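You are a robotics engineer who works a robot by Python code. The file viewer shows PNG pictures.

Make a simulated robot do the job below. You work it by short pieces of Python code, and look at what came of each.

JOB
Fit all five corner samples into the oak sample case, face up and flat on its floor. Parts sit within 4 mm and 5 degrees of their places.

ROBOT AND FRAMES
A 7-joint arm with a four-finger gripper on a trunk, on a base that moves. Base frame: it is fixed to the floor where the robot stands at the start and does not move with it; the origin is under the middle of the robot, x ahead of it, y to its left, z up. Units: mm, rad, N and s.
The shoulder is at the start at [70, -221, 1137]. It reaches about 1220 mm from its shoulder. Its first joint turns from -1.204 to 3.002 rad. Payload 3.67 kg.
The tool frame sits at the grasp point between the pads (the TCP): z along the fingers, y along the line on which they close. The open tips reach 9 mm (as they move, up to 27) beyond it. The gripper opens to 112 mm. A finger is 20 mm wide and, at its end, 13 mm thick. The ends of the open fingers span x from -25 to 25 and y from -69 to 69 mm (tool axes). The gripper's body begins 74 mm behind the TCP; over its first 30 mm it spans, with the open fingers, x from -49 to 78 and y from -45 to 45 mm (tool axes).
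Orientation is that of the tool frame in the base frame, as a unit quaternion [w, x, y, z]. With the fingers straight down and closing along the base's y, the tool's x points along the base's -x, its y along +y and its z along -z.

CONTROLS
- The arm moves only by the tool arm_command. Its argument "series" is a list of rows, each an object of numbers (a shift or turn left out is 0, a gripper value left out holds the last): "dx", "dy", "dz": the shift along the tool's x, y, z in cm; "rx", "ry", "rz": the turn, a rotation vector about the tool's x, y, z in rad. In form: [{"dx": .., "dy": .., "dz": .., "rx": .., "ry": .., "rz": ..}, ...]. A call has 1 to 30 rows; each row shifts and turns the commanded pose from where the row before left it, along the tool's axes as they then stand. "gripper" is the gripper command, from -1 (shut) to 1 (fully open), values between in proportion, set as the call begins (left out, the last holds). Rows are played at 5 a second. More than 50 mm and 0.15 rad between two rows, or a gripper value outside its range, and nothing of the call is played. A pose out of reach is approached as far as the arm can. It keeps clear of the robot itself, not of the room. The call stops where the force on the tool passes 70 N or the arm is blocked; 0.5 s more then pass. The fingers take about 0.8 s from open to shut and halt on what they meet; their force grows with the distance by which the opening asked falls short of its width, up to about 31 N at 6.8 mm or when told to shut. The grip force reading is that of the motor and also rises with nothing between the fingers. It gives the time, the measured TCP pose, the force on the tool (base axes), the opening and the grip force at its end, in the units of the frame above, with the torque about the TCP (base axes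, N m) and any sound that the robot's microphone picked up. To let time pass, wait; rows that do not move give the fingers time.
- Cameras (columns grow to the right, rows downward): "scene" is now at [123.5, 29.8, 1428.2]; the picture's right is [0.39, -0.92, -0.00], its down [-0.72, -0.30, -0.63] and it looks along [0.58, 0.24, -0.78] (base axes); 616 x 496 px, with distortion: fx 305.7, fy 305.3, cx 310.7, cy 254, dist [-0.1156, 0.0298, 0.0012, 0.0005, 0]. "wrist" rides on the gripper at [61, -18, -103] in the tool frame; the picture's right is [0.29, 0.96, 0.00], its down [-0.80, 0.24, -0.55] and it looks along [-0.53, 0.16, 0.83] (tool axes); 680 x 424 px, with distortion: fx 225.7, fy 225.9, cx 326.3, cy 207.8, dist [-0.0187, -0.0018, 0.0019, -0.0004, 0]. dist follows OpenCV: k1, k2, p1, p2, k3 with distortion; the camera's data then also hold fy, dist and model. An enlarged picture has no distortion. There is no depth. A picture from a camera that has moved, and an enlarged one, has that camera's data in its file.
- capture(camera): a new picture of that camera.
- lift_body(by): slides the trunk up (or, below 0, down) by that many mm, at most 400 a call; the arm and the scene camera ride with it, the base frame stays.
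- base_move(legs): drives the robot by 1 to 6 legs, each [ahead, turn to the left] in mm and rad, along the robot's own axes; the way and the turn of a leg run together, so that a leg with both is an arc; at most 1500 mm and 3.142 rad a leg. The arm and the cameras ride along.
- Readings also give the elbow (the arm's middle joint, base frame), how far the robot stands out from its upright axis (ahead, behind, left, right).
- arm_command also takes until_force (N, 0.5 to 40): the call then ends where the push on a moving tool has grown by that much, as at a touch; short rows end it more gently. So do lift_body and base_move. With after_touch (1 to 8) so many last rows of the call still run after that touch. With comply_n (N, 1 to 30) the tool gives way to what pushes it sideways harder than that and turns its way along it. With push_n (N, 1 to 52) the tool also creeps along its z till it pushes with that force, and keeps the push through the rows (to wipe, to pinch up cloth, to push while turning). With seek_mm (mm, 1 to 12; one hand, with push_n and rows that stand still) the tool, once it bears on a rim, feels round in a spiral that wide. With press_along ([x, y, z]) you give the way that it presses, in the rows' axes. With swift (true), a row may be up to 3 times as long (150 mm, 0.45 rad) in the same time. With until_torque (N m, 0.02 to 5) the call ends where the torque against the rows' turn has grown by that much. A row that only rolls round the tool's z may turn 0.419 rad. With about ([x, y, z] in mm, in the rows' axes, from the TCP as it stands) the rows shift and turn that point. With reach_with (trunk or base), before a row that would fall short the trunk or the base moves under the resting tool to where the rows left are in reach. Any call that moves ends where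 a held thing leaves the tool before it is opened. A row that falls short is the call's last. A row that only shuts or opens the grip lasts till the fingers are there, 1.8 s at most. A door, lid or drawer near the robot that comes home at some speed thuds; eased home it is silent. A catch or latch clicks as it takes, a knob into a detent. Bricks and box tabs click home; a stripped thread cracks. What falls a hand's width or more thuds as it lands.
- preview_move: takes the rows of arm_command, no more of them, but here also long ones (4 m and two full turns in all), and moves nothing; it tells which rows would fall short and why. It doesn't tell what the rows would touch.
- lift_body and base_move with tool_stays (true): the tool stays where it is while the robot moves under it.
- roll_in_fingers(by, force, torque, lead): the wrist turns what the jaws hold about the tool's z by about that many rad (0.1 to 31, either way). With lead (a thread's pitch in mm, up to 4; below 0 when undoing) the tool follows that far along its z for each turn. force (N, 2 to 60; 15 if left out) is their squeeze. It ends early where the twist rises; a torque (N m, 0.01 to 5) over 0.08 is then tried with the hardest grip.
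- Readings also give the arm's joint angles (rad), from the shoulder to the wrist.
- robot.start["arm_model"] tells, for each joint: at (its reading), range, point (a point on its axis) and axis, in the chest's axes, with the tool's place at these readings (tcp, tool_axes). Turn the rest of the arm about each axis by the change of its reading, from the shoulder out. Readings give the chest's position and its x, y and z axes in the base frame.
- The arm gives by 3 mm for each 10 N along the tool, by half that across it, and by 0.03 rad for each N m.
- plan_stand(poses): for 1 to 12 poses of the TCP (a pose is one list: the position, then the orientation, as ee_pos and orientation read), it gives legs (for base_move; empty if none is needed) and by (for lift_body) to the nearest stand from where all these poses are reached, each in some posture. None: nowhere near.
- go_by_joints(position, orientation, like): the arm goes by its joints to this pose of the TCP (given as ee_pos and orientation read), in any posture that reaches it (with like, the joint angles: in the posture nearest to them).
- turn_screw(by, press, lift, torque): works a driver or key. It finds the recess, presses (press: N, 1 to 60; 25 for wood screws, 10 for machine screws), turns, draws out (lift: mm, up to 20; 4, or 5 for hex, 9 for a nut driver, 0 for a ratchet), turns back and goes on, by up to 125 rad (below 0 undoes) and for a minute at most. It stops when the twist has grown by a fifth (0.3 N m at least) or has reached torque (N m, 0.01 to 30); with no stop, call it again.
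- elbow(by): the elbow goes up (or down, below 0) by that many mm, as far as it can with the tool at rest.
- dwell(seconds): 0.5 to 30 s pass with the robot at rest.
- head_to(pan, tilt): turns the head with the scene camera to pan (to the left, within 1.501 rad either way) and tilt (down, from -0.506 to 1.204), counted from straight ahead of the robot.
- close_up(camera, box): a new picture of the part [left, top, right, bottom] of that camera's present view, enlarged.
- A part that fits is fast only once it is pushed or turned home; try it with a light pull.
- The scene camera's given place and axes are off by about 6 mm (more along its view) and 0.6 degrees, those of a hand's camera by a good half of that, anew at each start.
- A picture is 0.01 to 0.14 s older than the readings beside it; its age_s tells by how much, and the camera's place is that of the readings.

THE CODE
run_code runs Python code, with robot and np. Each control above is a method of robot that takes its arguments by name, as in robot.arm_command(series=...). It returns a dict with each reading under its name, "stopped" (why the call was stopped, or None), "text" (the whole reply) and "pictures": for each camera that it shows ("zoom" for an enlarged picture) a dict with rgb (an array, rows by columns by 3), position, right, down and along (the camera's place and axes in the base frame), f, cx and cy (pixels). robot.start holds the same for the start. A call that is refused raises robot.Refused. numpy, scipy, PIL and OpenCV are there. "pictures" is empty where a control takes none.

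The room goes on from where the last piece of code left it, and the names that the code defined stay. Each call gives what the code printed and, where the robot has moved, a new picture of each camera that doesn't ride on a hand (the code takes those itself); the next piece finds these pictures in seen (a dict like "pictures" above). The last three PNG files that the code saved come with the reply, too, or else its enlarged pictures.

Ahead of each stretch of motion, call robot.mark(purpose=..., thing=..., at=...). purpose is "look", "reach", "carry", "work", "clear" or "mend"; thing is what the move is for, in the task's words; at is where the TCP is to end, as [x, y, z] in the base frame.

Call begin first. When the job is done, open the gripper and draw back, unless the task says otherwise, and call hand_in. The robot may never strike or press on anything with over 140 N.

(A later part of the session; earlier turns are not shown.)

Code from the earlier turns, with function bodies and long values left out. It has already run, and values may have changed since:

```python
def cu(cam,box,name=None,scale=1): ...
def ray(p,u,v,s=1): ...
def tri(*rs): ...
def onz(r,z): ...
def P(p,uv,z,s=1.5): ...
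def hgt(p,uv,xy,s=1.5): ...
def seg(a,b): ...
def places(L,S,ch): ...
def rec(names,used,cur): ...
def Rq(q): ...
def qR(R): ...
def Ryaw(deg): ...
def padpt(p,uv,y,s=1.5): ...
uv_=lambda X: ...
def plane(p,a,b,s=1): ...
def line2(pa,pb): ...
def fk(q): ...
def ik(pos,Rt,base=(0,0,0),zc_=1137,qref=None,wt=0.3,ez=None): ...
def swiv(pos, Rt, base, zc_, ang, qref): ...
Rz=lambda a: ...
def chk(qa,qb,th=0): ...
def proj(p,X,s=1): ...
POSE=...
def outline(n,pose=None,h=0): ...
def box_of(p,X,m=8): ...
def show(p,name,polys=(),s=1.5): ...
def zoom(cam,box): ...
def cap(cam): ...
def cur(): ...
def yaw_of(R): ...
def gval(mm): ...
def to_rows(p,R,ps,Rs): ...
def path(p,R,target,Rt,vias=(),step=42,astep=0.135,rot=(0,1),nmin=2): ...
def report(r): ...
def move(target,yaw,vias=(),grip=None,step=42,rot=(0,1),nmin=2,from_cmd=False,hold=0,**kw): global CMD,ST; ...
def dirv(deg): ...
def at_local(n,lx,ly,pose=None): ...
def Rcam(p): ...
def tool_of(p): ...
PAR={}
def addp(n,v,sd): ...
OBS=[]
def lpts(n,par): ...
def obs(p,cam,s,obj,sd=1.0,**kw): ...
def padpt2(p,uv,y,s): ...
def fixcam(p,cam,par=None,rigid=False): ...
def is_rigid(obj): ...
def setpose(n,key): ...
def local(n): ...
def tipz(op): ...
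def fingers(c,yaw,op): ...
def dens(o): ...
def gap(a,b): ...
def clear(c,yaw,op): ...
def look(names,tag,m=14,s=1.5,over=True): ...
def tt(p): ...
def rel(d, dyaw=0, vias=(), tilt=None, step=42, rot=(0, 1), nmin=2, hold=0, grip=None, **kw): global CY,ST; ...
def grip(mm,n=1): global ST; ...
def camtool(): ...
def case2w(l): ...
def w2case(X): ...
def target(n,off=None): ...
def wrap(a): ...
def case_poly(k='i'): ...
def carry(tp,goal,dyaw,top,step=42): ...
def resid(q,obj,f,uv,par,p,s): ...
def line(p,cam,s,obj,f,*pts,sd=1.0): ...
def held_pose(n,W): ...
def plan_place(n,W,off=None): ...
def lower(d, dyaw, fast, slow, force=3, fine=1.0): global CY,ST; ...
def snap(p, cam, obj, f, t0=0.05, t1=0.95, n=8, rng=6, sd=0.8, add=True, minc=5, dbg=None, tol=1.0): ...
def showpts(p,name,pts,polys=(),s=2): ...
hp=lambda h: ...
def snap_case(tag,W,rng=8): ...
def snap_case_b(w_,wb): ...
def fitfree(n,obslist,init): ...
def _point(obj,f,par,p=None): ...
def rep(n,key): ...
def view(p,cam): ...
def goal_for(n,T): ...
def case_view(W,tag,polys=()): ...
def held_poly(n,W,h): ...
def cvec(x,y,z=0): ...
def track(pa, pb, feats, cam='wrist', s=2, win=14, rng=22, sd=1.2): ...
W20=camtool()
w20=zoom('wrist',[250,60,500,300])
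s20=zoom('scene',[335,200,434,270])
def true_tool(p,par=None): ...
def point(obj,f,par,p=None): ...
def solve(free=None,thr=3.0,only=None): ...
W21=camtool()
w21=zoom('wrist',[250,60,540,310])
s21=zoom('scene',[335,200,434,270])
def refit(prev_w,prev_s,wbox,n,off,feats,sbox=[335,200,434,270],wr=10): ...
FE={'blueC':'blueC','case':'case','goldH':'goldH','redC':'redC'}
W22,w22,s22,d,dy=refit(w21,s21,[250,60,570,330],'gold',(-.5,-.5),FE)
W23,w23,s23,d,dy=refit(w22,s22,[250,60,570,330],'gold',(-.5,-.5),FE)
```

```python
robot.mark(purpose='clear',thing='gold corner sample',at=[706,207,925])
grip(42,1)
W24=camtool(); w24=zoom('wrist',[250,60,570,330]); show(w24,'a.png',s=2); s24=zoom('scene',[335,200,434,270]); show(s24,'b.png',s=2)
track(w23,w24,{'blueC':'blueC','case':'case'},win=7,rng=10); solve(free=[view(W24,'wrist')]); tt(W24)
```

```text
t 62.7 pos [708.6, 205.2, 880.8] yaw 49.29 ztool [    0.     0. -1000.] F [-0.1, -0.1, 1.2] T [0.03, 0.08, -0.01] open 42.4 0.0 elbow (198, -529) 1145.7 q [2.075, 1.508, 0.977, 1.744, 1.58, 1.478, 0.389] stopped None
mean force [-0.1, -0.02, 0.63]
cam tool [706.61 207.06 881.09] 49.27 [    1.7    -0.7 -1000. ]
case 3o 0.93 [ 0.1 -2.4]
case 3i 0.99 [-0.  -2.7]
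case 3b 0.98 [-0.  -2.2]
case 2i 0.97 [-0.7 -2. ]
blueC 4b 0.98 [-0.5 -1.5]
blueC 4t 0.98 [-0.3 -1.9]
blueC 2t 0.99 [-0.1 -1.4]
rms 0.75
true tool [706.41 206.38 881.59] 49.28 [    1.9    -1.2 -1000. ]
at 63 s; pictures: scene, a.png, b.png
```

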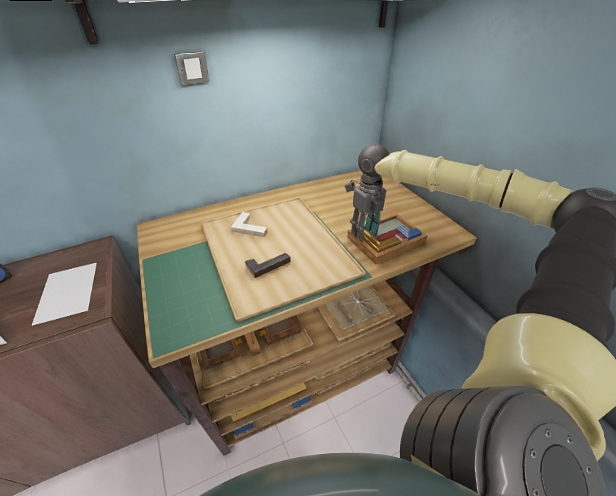

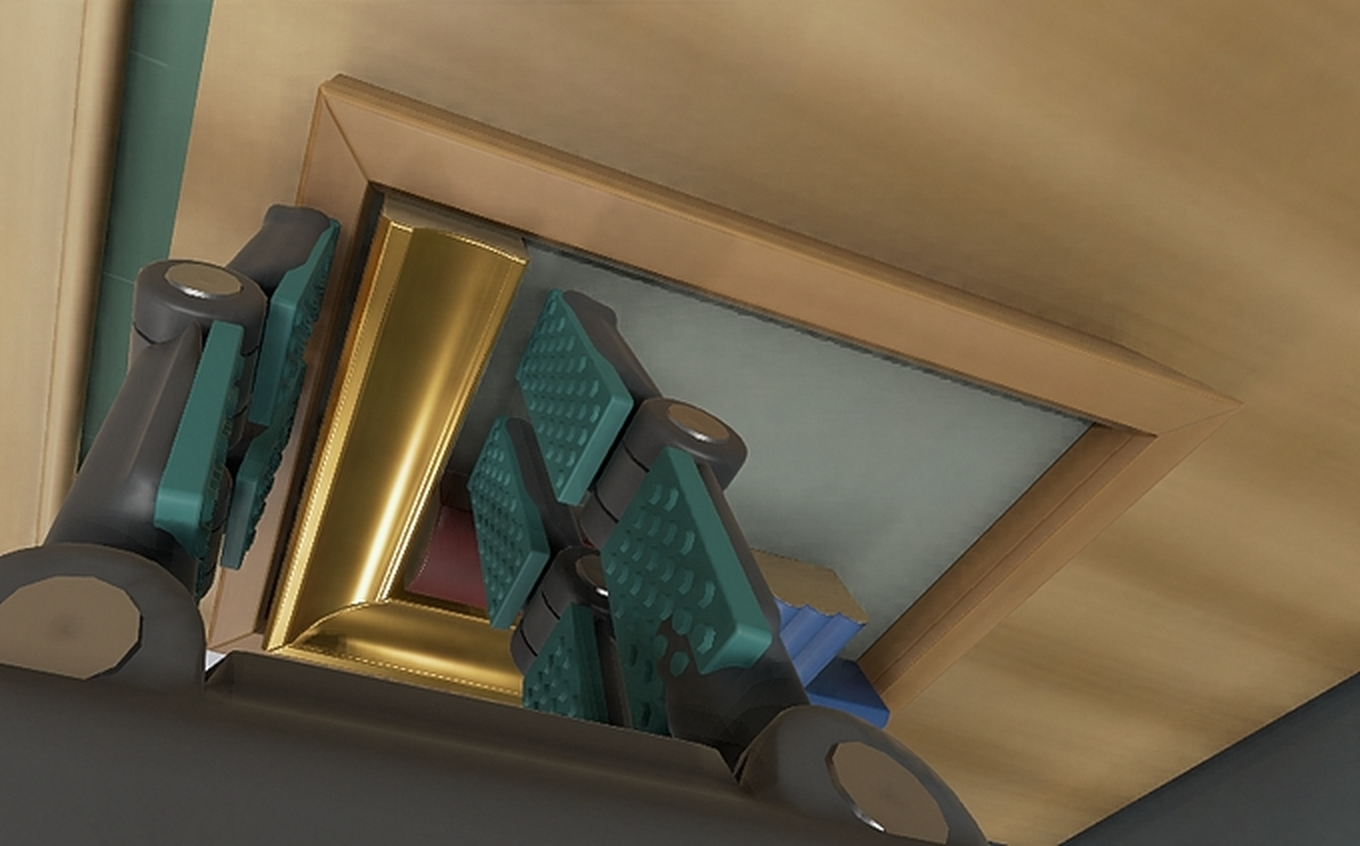

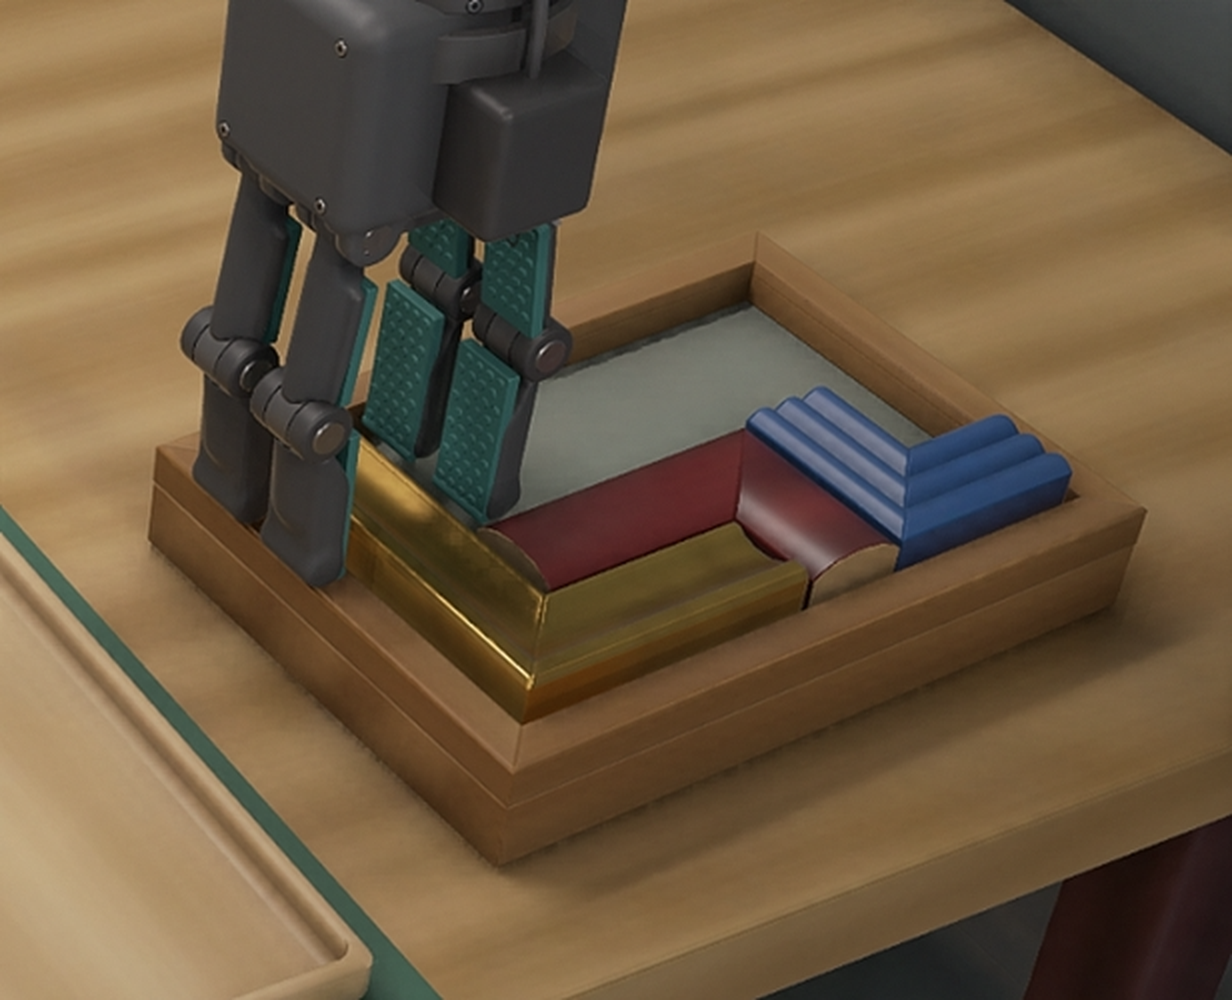

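```python
T=target('gold'); addp('goldC',[T[0],T[1],T[3]],10)
g24={'1t':(381,217),'2t':(528,263),'3t':(389,600),'0t':(265,648)}
obs(w24,'wrist',2,'goldC',1.3,**{'_'+k:v for k,v in g24.items()})
obs(s24,'scene',2,'goldC',1.3,_0t=(528,690),_5t=(808,577))
track(s23,s24,{'blueC':'blueC','case':'case','redC':'redC'},cam='scene',win=6,rng=8) if 0 else None
import io,contextlib
with contextlib.redirect_stdout(io.StringIO()): track(s23,s24,{'blueC':'blueC','case':'case','redC':'redC'},cam='scene',win=6,rng=8)
solve(free=['goldC',view(s24,'scene'),view(W24,'wrist')]); rep('gold','goldC')
fitfree('gold',[(w24,'wrist',2,g24),(s24,'scene',2,{'0t':(528,690),'5t':(808,577)})],POSE['gold'])
setpose('white','white0'); tp,tR=tt(W24); CY=yaw_of(tR)
g=at_local('white',60,14.3); yw=POSE['white'][3]+180; print(g,yw,clear(g,yw,50))
robot.mark(purpose='reach',thing='white corner sample',at=[g[0],g[1],865])
g[2]=891; d=g-tp; top=935
rel(d,wrap(yw-CY),vias=[[0,0,top-tp[2]]]*2+[[d[0],d[1],top-tp[2]]]*2,rot=(0.1,0.88),grip=gval(50))
W25,w25=look(['white'],'a',14,s=2)
s25=zoom('scene',[335,200,434,270]); show(s25,'b.png',s=2)
```

```text
rms 0.9
  off wrist goldC 0t [265. 648.] [-4.83  4.07]
goldC [636.58 148.83  48.98] +- [0.31 0.32 0.21]
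gold case frame
 [[-89.69 -89.2  -60.59 -60.96  -0.97  -1.09]
 [-59.74  58.86  58.75 -31.24 -31.49 -60.1 ]] 
 off nominal [-0.18 -0.59  0.  ] ang -0.23
rms 1.87 case frame [-89.3  -59.46  -0.71] ang 89.88261003589632 [-0.58 -0.56] +- [0.24 0.26 0.27 0.13 0.32 0.42]
true tool [706.43 206.43 881.73] 49.28 [    1.6    -1.2 -1000. ]
[627.28 573.18 826.46] 94.24382413091114 {'white': 6.4, 'gold': 316.3, 'black': 112.1, 'red': 379.3, 'blue': 447.1}
12 rows; d [-79.1 366.8   9.3] 44.97
t 66.2 pos [628.7, 573.0, 891.5] yaw 93.97 ztool [    1.5    -1.4 -1000. ] F [0.4, -0.1, 0.0] T [-0.04, -0.02, 0.04] open 50.5 0.2 elbow (458, -303) 1220.5 q [1.843, 0.812, 1.063, 1.323, 1.831, 1.326, -0.185] stopped None
cam tool [627.63 574.42 892.3 ] 94.03 [    1.9    -1.  -1000. ]
at 66 s; pictures: scene, a.png, b.png
```

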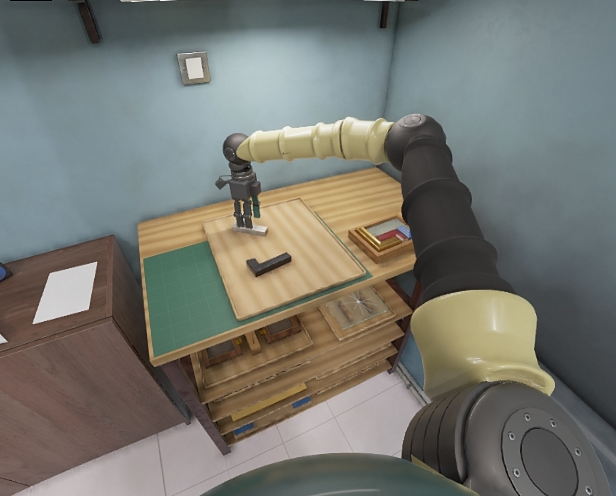

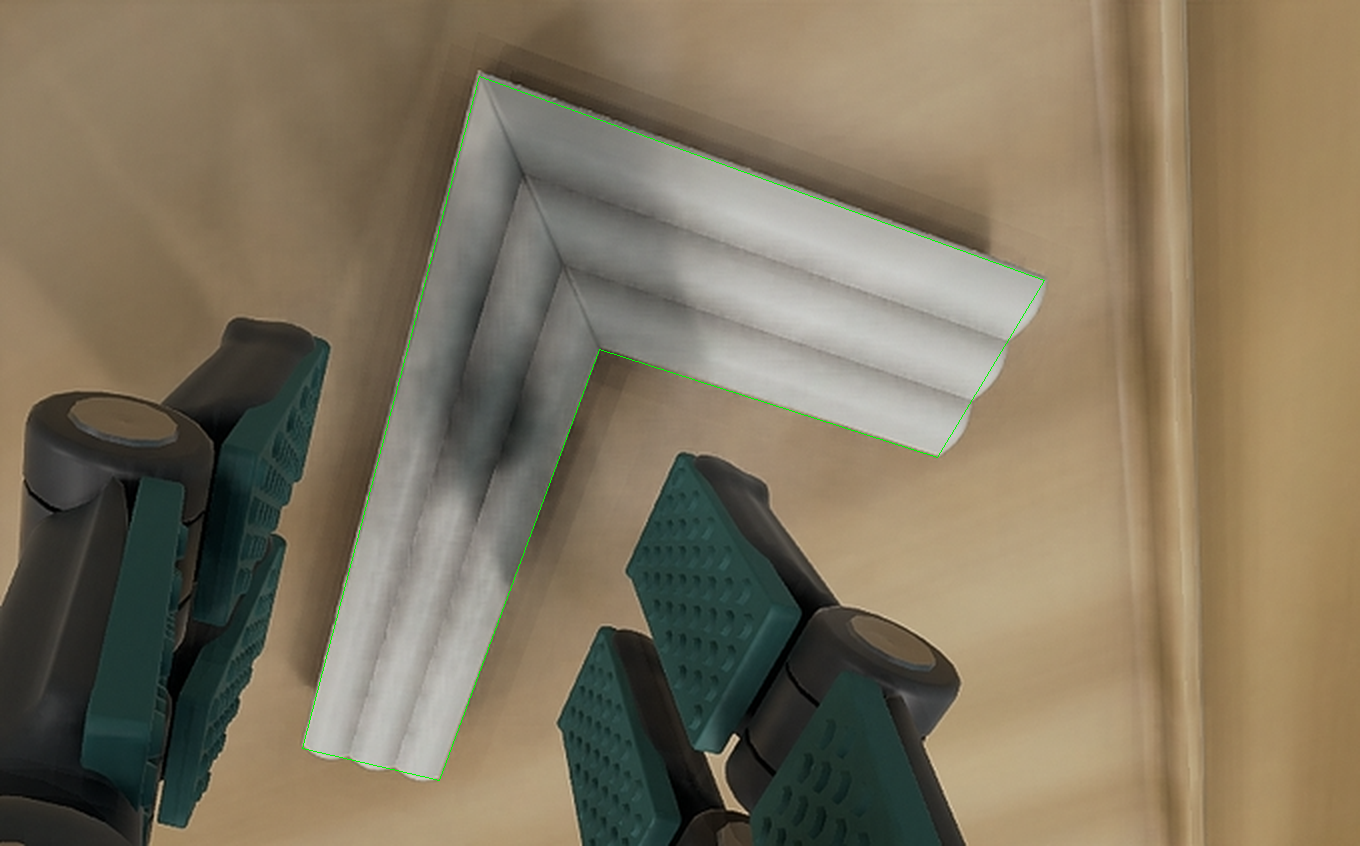

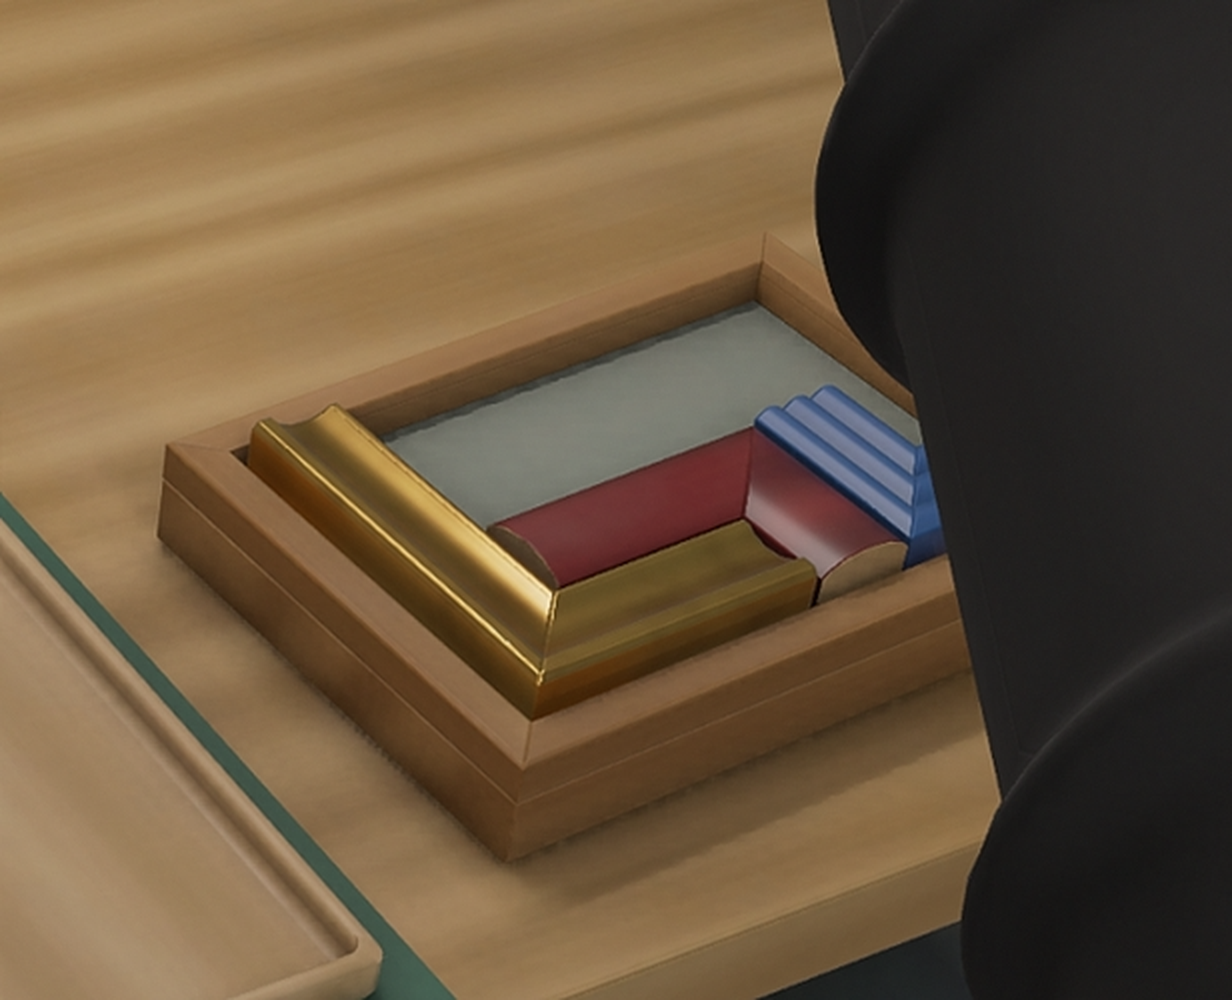

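```python
OBS[:]=[o for o in OBS if not(o[0] is w24 and o[4]=='0t' and o[3]=='goldC')]
obs(w25,'wrist',2,'white0',1.2,_0t=(478,71),_5t=(1046,279),_4t=(938,456),_3t=(600,348),_2t=(440,779),_1t=(302,746))
obs(s25,'scene',2,'goldC',1.3,_0t=(538,686),_5t=(817,574),_1t=(251,430))
obs(s25,'scene',2,'case',1.3,_0o=(523,769),_2o=(765,232),_3o=(166,443),_0i=(532,720),_2i=(761,262),_3i=(231,451),_2f=(756,303),_0b=(508,863),_3b=(157,537))
solve(free=['white0','goldC',view(s25,'scene'),view(W25,'wrist')]); rep('gold','goldC')
setpose('white','white0'); tp,tR=tt(W25); g=at_local('white',60,14.3); g[2]=PAR['tray'][0]+10+27
CY=yaw_of(tR); dy=wrap(POSE['white'][3]+180-CY)
rel(g-tp,dy,vias=[np.r_[(g-tp)[:2],-5]],step=12)
print('want',g); W26,w26=look(['white'],'a',14,s=2)
track(w25,w26,{'white0':'white0'},win=7,rng=10); solve(free=[view(W26,'wrist')]); tp,tR=tt(W26)
print('tips above bottom when shut',tp[2]-27-PAR['tray'][0])
```

```text
rms 0.67
white0 [608.59 631.97 -85.77] +- [0.13 0.13 0.07]
goldC [636.57 148.82  48.99] +- [0.25 0.24 0.17]
gold case frame
 [[-89.69 -89.21 -60.6  -60.96  -0.97  -1.09]
 [-59.75  58.85  58.74 -31.25 -31.5  -60.11]] 
 off nominal [-0.19 -0.6   0.  ] ang -0.23
true tool [627.8  574.1  892.13] 94.04 [    1.9    -1.2 -1000. ]
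4 rows; d [ -0.5  -0.9 -28.7] 0.2
t 67.3 pos [631.4, 568.6, 861.0] yaw 93.97 ztool [    1.5    -1.4 -1000. ] F [0.1, -1.1, 0.4] T [-0.02, -0.02, 0.02] open 50.5 0.1 elbow (463, -300) 1208.7 q [1.81, 0.81, 1.052, 1.319, 1.822, 1.288, -0.187] stopped None
want [627.28 573.19 863.46]
cam tool [629.41 570.95 861.55] 93.93 [    1.6    -0.3 -1000. ]
white0 0t 0.96 [-2.5  2.8]
white0 5t 0.99 [-4.9  2. ]
white0 4t 0.98 [-3.7  1.4]
white0 3t 0.96 [-3.5  1.1]
white0 2t 0.99 [-2.8 -0. ]
white0 1t 0.99 [-2.  -0.3]
rms 0.45
true tool [630.03 571.7  861.95] 93.99 [    1.8    -0.3 -1000. ]
tips above bottom when shut 8.493818444173712
at 67 s; pictures: scene, a.png
```

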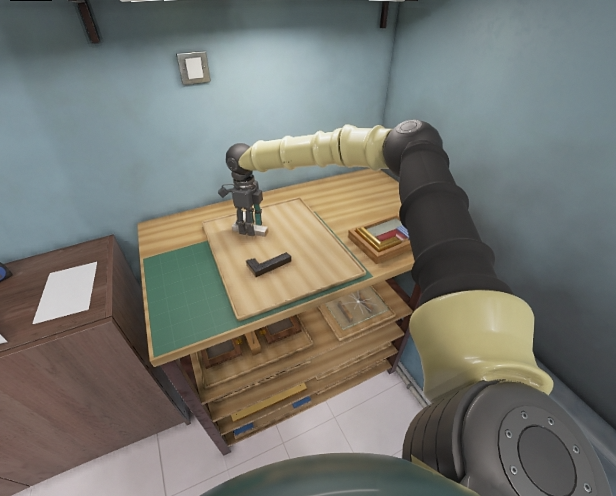

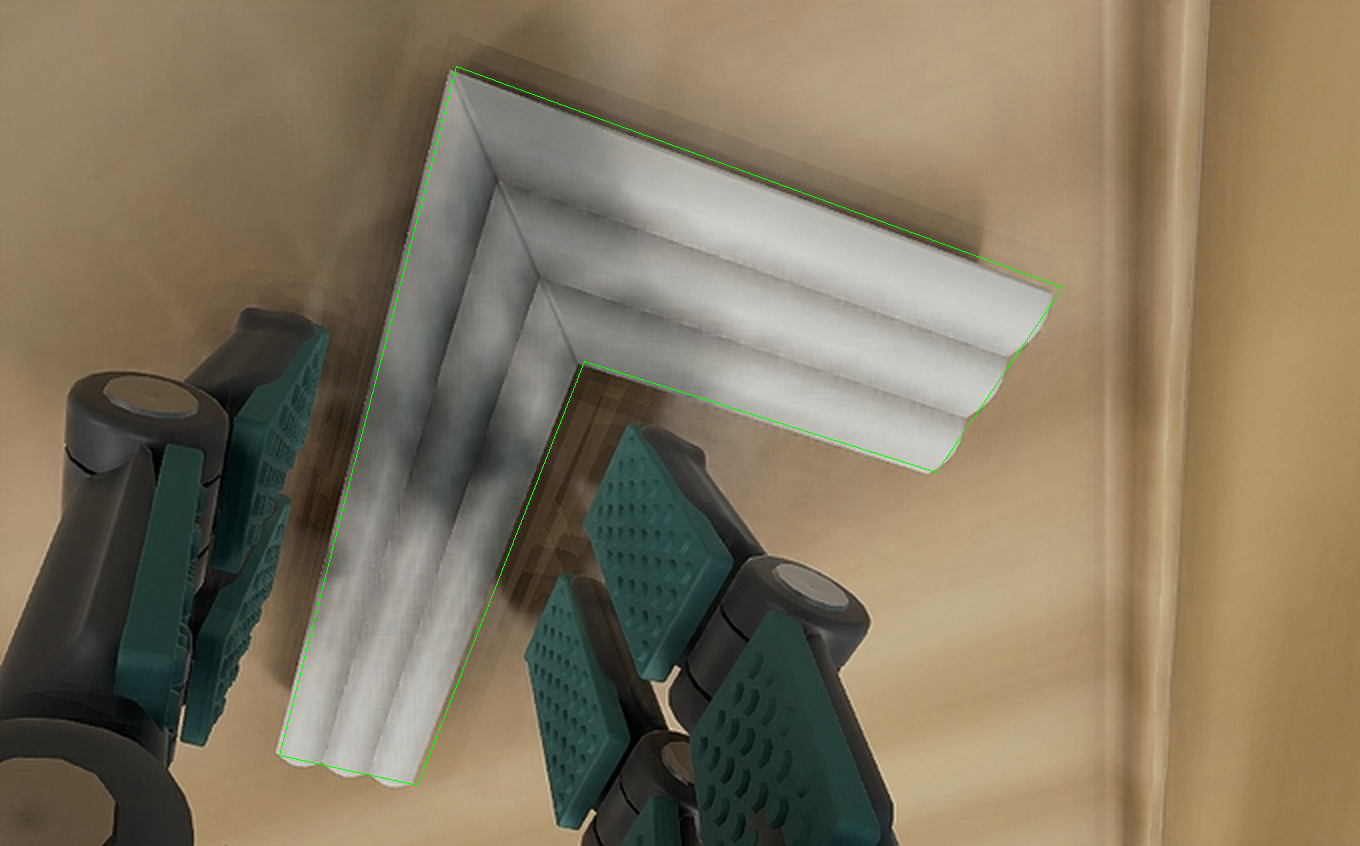

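```python
grip(20,1)
W27,w27=look(['white'],'a',14,s=2,over=False)
```

```text
t 68.4 pos [631.2, 569.6, 861.1] yaw 94.13 ztool [   -2.7    -2.9 -1000. ] F [0.0, 0.3, 2.6] T [0.0, 0.0, 0.03] open 28.9 30.6 elbow (463, -300) 1208.7 q [1.81, 0.81, 1.054, 1.316, 1.826, 1.292, -0.192] stopped None
mean force [-0.27, -0.11, 1.14]
cam tool [629.56 571.75 863.17] 94.0 [   -3.5    -2.5 -1000. ]
at 68 s; pictures: scene, a.png
```

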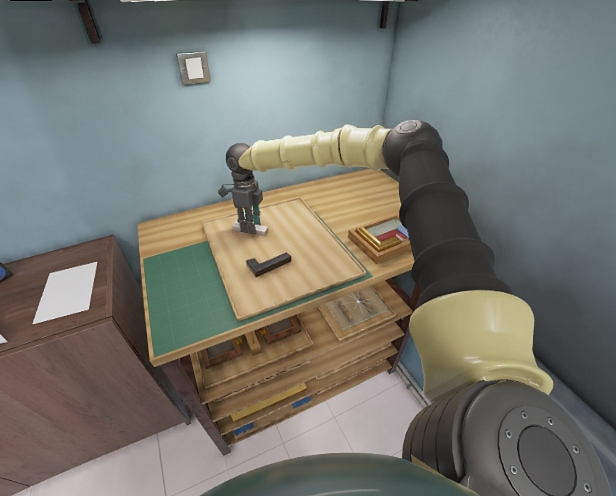

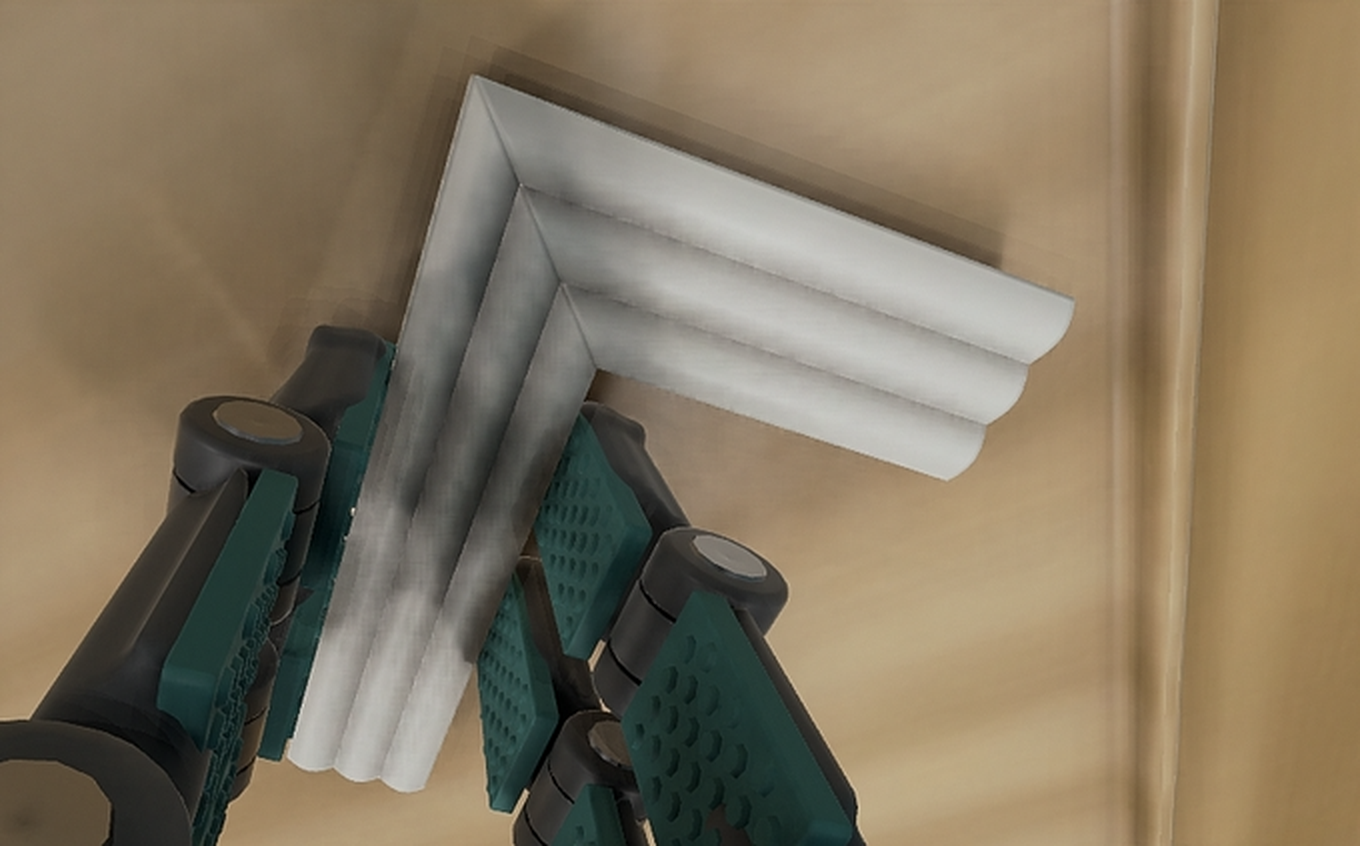

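```python
addp('whiteH',[61.5,14.3,-35.7,180,0,0],[3,1,1,1,.5,.5])
obs(w27,'wrist',2,'whiteH',1.2,_0t=(474,74),_5t=(1075,298),_4t=(946,481),_3t=(597,369),_2t=(423,791),_1t=(286,757))
solve(free=['whiteH'])
T=target('white',(.3,.4)); goal,yw=goal_for('white',T); print(goal,yw)
robot.mark(purpose='carry',thing='white corner sample',at=list(goal))
tp,tR=tool_of(W27); tp=tp+[.3,0,-.6]; CY=yaw_of(tR)
carry(tp,goal+[0,0,26],wrap(yw-CY),945)
W28=camtool()
case_view(W28,'a',[(outline('blue',h=18.2),'lime'),(outline('red',h=15.8),'lime'),(outline('gold',h=19),'lime'),(outline('white',T),'yellow')])
w28=zoom('wrist',[260,20,580,280]); show(w28,'b.png',s=2)
s28=zoom('scene',[340,195,439,265]); show(s28,'c.png',s=2); s28['link']=W28
```

```text
rms 0.57
whiteH [ 61.48  14.18 -35.86 179.86   0.02   0.07] +- [0.16 0.19 0.56 0.12 0.34 0.28]
[794.47 151.43 878.1 ] -40.64018935326189
25 rows; d [ 164.6 -420.3   41.5] -134.64
t 74.4 pos [794.1, 152.2, 903.1] yaw -40.24 ztool [    0.5    -4.4 -1000. ] F [0.1, 0.5, -1.1] T [0.01, 0.01, 0.0] open 28.9 30.4 elbow (194, -535) 1153.1 q [2.185, 1.52, 0.922, 1.585, 1.578, 1.539, 1.78] stopped None
cam tool [793.58 152.18 904.07] -40.21 [   -0.2    -1.5 -1000. ]
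at 74 s; pictures: scene, a.png, b.png, c.png
```

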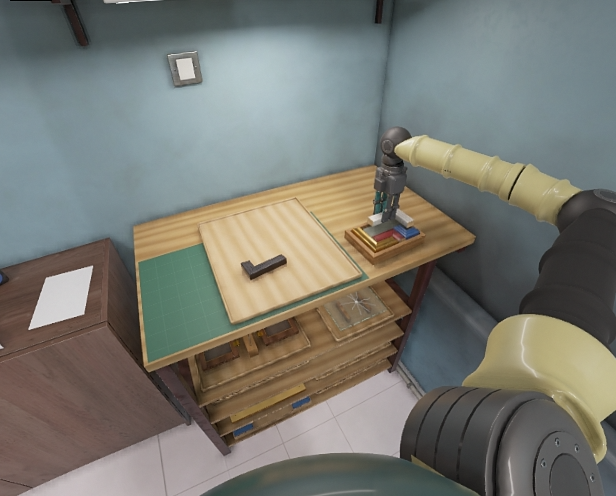

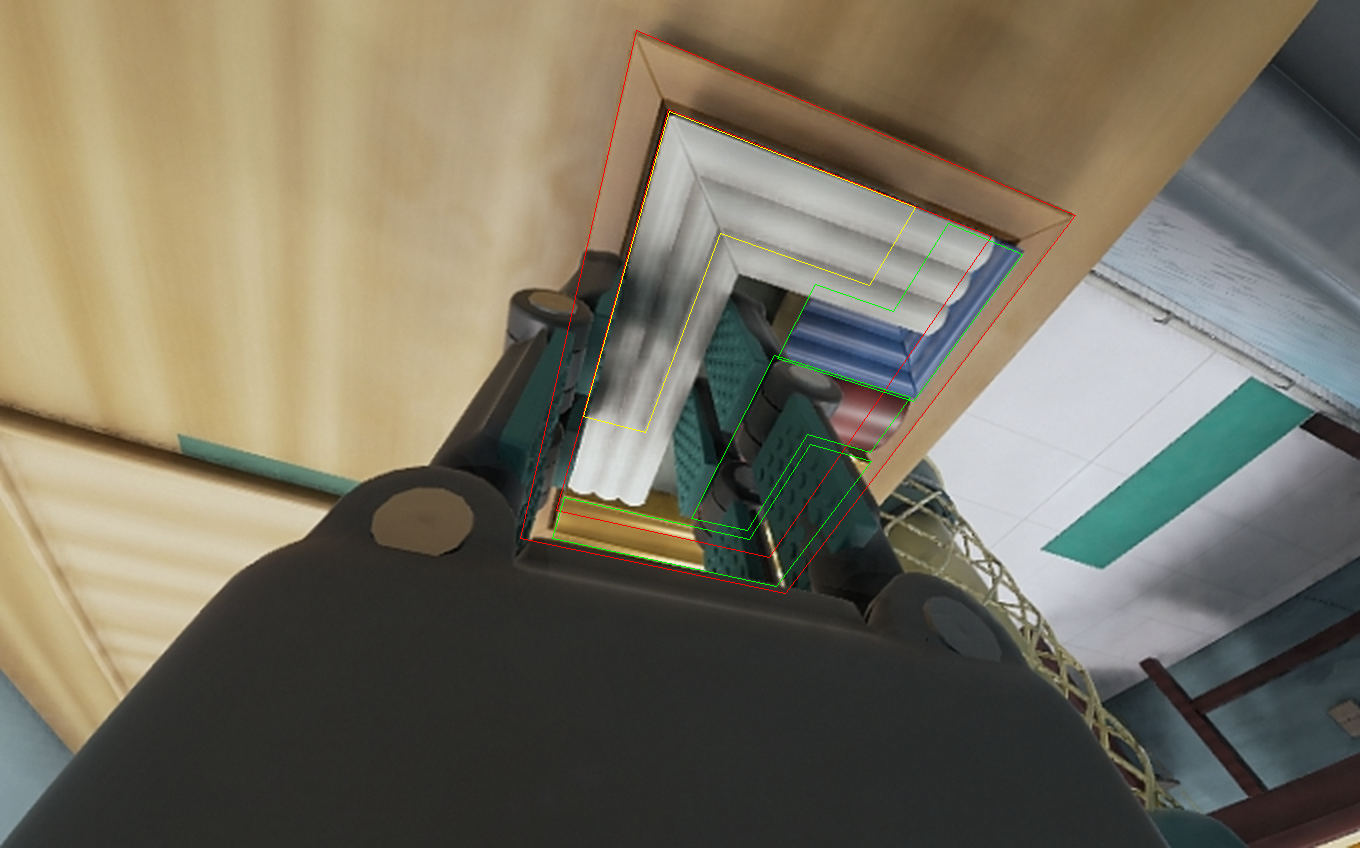

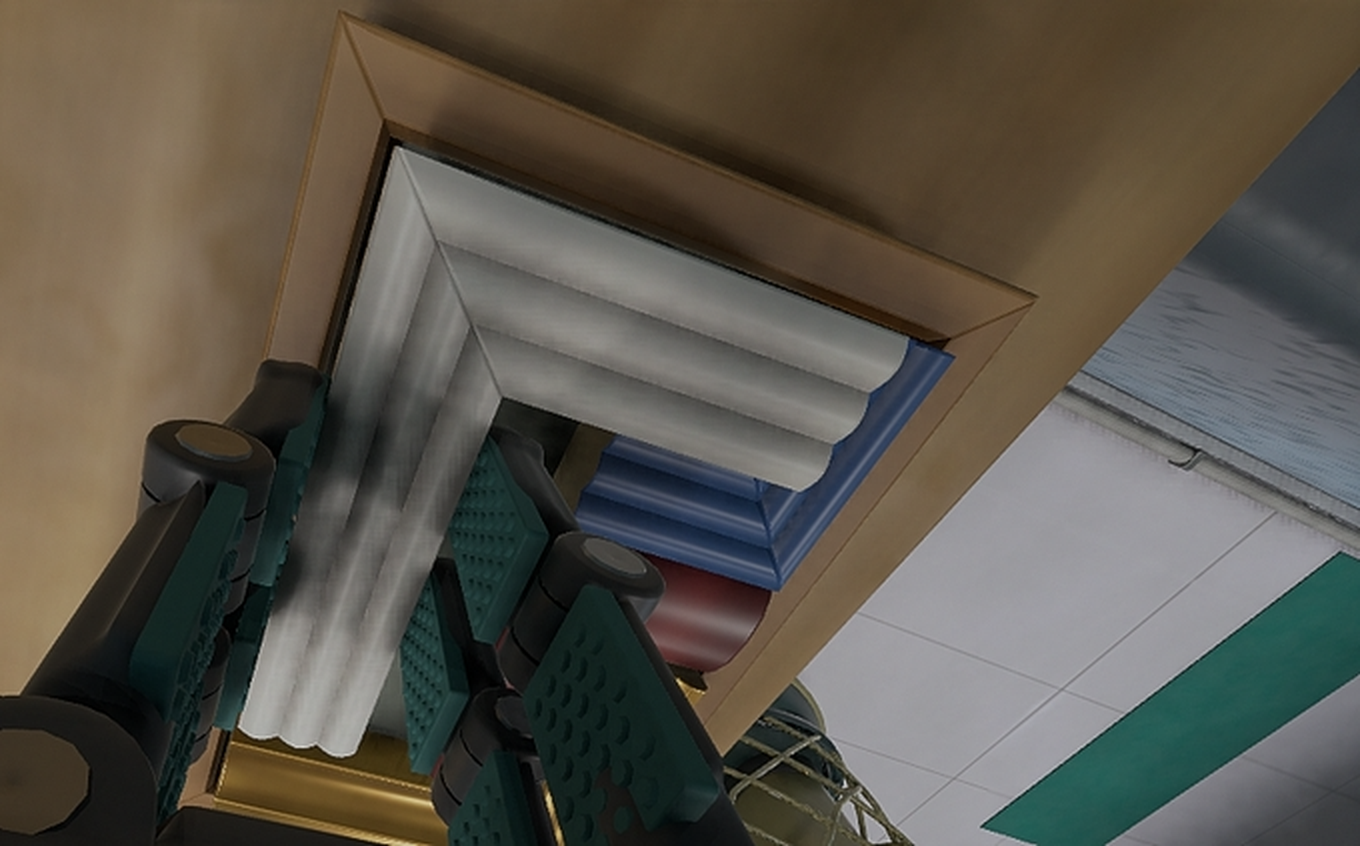

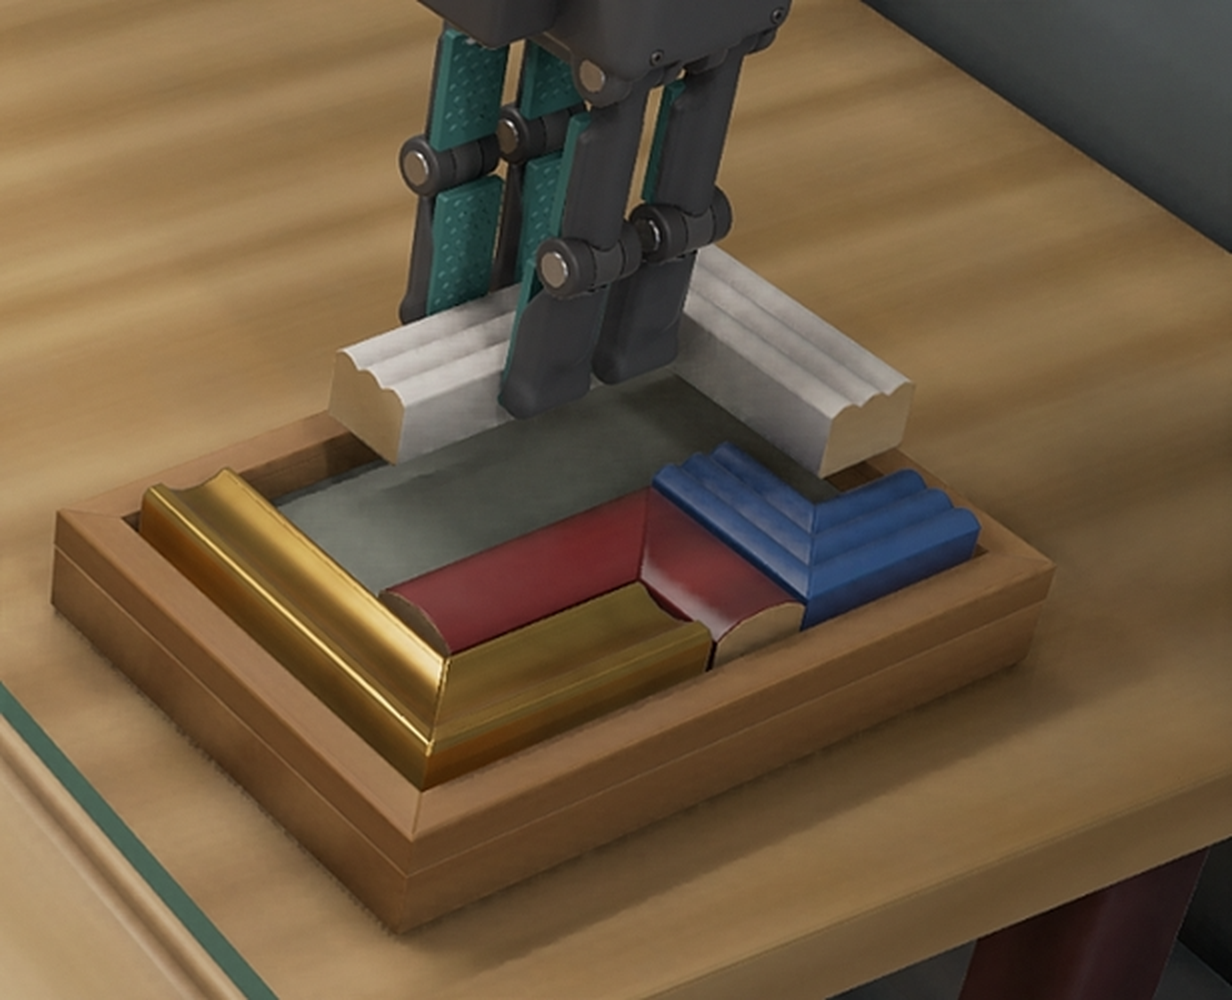

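```python
OBS[:]=[o for o in OBS if not (o[3]=='whiteH')]
addp('whiteH',[61.5,14.2,-35.9,179.9,0,0],[1,.5,.8,.5,1.5,1.5])
obs(w28,'wrist',2,'whiteH',1.2,_0t=(397,146),_5t=(910,338),_4t=(803,491),_3t=(502,397),_2t=(354,754),_1t=(238,728))
obs(w28,'wrist',2,'case',1.4,_2o=(341,11),_2i=(385,121),_1o=(1038,297),_1i=(947,341))
obs(w28,'wrist',2,'blueC',1.2,_1t=(955,356),_0t=(779,592))
obs(s28,'scene',2,'whiteH',1.2,_1b=(329,413),_2b=(394,463),_4b=(818,478),_5b=(902,444),_5t=(915,387),_4t=(832,420),_2t=(403,404),_1t=(337,355))
obs(s28,'scene',2,'case',1.3,_0o=(412,839),_1o=(1056,567),_3o=(57,511),_0i=(421,790),_3i=(122,518),_0b=(400,934),_3b=(51,604),_1b=(1027,662))
obs(s28,'scene',2,'blueC',1.3,_1t=(980,526),_0t=(806,594)); obs(s28,'scene',2,'goldC',1.3,_0t=(430,757),_5t=(713,640),_1t=(142,499))
solve(only=['wrist','whiteH','goldC','redC','blueC','case','cdim','wc'])
for n in('blue','red','gold'): rep(n,n+'C')
d,dy=plan_place('white',W28,(.2,.3))
```

```text
rms 0.74
  off scene red0 3t [538. 390.] [ 3.69 -3.08]
  off scene blueC 1t [919. 589.] [ 2.34 -6.57]
  off scene case 0b [421. 866.] [-5.85  0.01]
  off wrist goldH 2b [523.52 245.88] [-3.33 -5.77]
  off scene blueC 0t [806. 594.] [0.2  6.07]
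wrist [ 0.36  1.93 -0.59 -0.06 -0.12 -0.44] +- [0.13 0.23 0.38 0.05 0.05 0.05]
wc [28.59 30.  ] +- [0.05 0.02]
case [743.43 135.61 842.42 -40.77] +- [0.22 0.22 0.42 0.05]
cdim [180.13 120.43  14.1   10.54  21.13   2.12   8.67] +- [0.24 0.21 0.09 0.12 0.17 0.1  0.13]
blueC [727.12  70.7  -40.77] +- [0.25 0.25 0.11]
redC [765.57 115.42 139.35] +- [0.28 0.29 0.16]
goldC [636.55 148.78  49.05] +- [0.34 0.31 0.17]
whiteH [ 61.49  14.01 -36.19 179.86   0.29  -0.04] +- [0.24 0.22 0.62 0.13 0.42 0.31]
blue case frame
 [[ 30.04  88.63  88.63  58.63  58.63  30.04]
 [-59.81 -59.81 -31.22 -31.22  -1.22  -1.22]] 
 off nominal [-0.67 -0.52  0.  ] ang 0.0
red case frame
 [[ 29.95 -58.64 -58.58   1.42   1.49  30.08]
 [ -0.84  -1.03 -29.62 -29.49 -59.49 -59.43]] 
 off nominal [ 0.72 -0.22  0.  ] ang 0.12
gold case frame
 [[-89.54 -89.16 -60.57 -60.86  -0.85  -0.94]
 [-59.82  58.78  58.69 -31.32 -31.51 -60.1 ]] 
 off nominal [-0.09 -0.65  0.  ] ang -0.18
true tool [793.43 152.01 904.  ] -40.28 [   -0.2    -1.8 -1000. ]
outline now (case frame)
 [[ 88.56 -30.03 -29.85  60.15  60.53  89.12]
 [ 59.55  58.81  30.22  30.78 -29.22 -29.04]
 [ 25.43  25.39  25.57  25.6   25.99  26.  ]] 
 target
 [[ 89.49 -29.1  -29.1   60.91  60.91  89.49]
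 [ 59.59  59.59  31.01  31.01 -29.   -29.  ]
 [  0.     0.     0.     0.     0.     0.  ]]
need d [  0.92  -0.23 -25.67] in case axes [  0.84   0.43 -25.67] dyaw -0.36 tilt [ 0.23  0.3  57.3 ]
at 74 s; pictures: none, as the robot has not moved
```

```python
lower(d+[-.4,0,0],dy,8,16,force=4,fine=1.6)
FE={'blueC':'blueC','case':'case','whiteH':'whiteH','redC':'redC','goldC':'goldC'}
W29,w29,s29,d,dy=refit(w28,s28,[260,0,600,290],'white',(.4,.5),FE,sbox=[340,195,439,265])
```

```text
t 77.2 pos [794.3, 152.5, 881.8] yaw -40.75 ztool [    0.    -0. -1000.] F [3.3, 0.3, 3.2] T [0.12, -0.05, -0.01] open 28.9 30.7 elbow (198, -536) 1152.4 q [2.161, 1.518, 0.899, 1.573, 1.583, 1.487, 1.78] stopped None
['time: 77.2', 'ee_pos: [794.3, 152.5, 881.8]']
cam tool [793.51 152.68 883.  ] -40.82 [    1.4     3.2 -1000. ]
tracked 11 16
rms 0.87
whiteH [ 61.49  13.99 -36.19 179.88   0.27   0.04] +- [0.14 0.17 0.55 0.09 0.34 0.26]
true tool [793.61 153.14 883.12] -40.82 [    1.5     2.8 -1000. ]
outline now (case frame)
 [[ 88.04 -30.55 -30.64  59.37  59.19  87.78]
 [ 60.1   60.45  31.86  31.59 -28.41 -28.49]
 [  4.51   4.51   4.55   4.55   4.65   4.65]] 
 target
 [[ 89.69 -28.9  -28.9   61.11  61.11  89.69]
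 [ 59.79  59.79  31.21  31.21 -28.8  -28.8 ]
 [  0.     0.     0.     0.     0.     0.  ]]
need d [ 0.96 -1.47 -4.57] in case axes [ 1.69 -0.49 -4.57] dyaw 0.17 tilt [ 0.06  0.07 57.3 ]
at 77 s; pictures: scene, a.png, b.png
```

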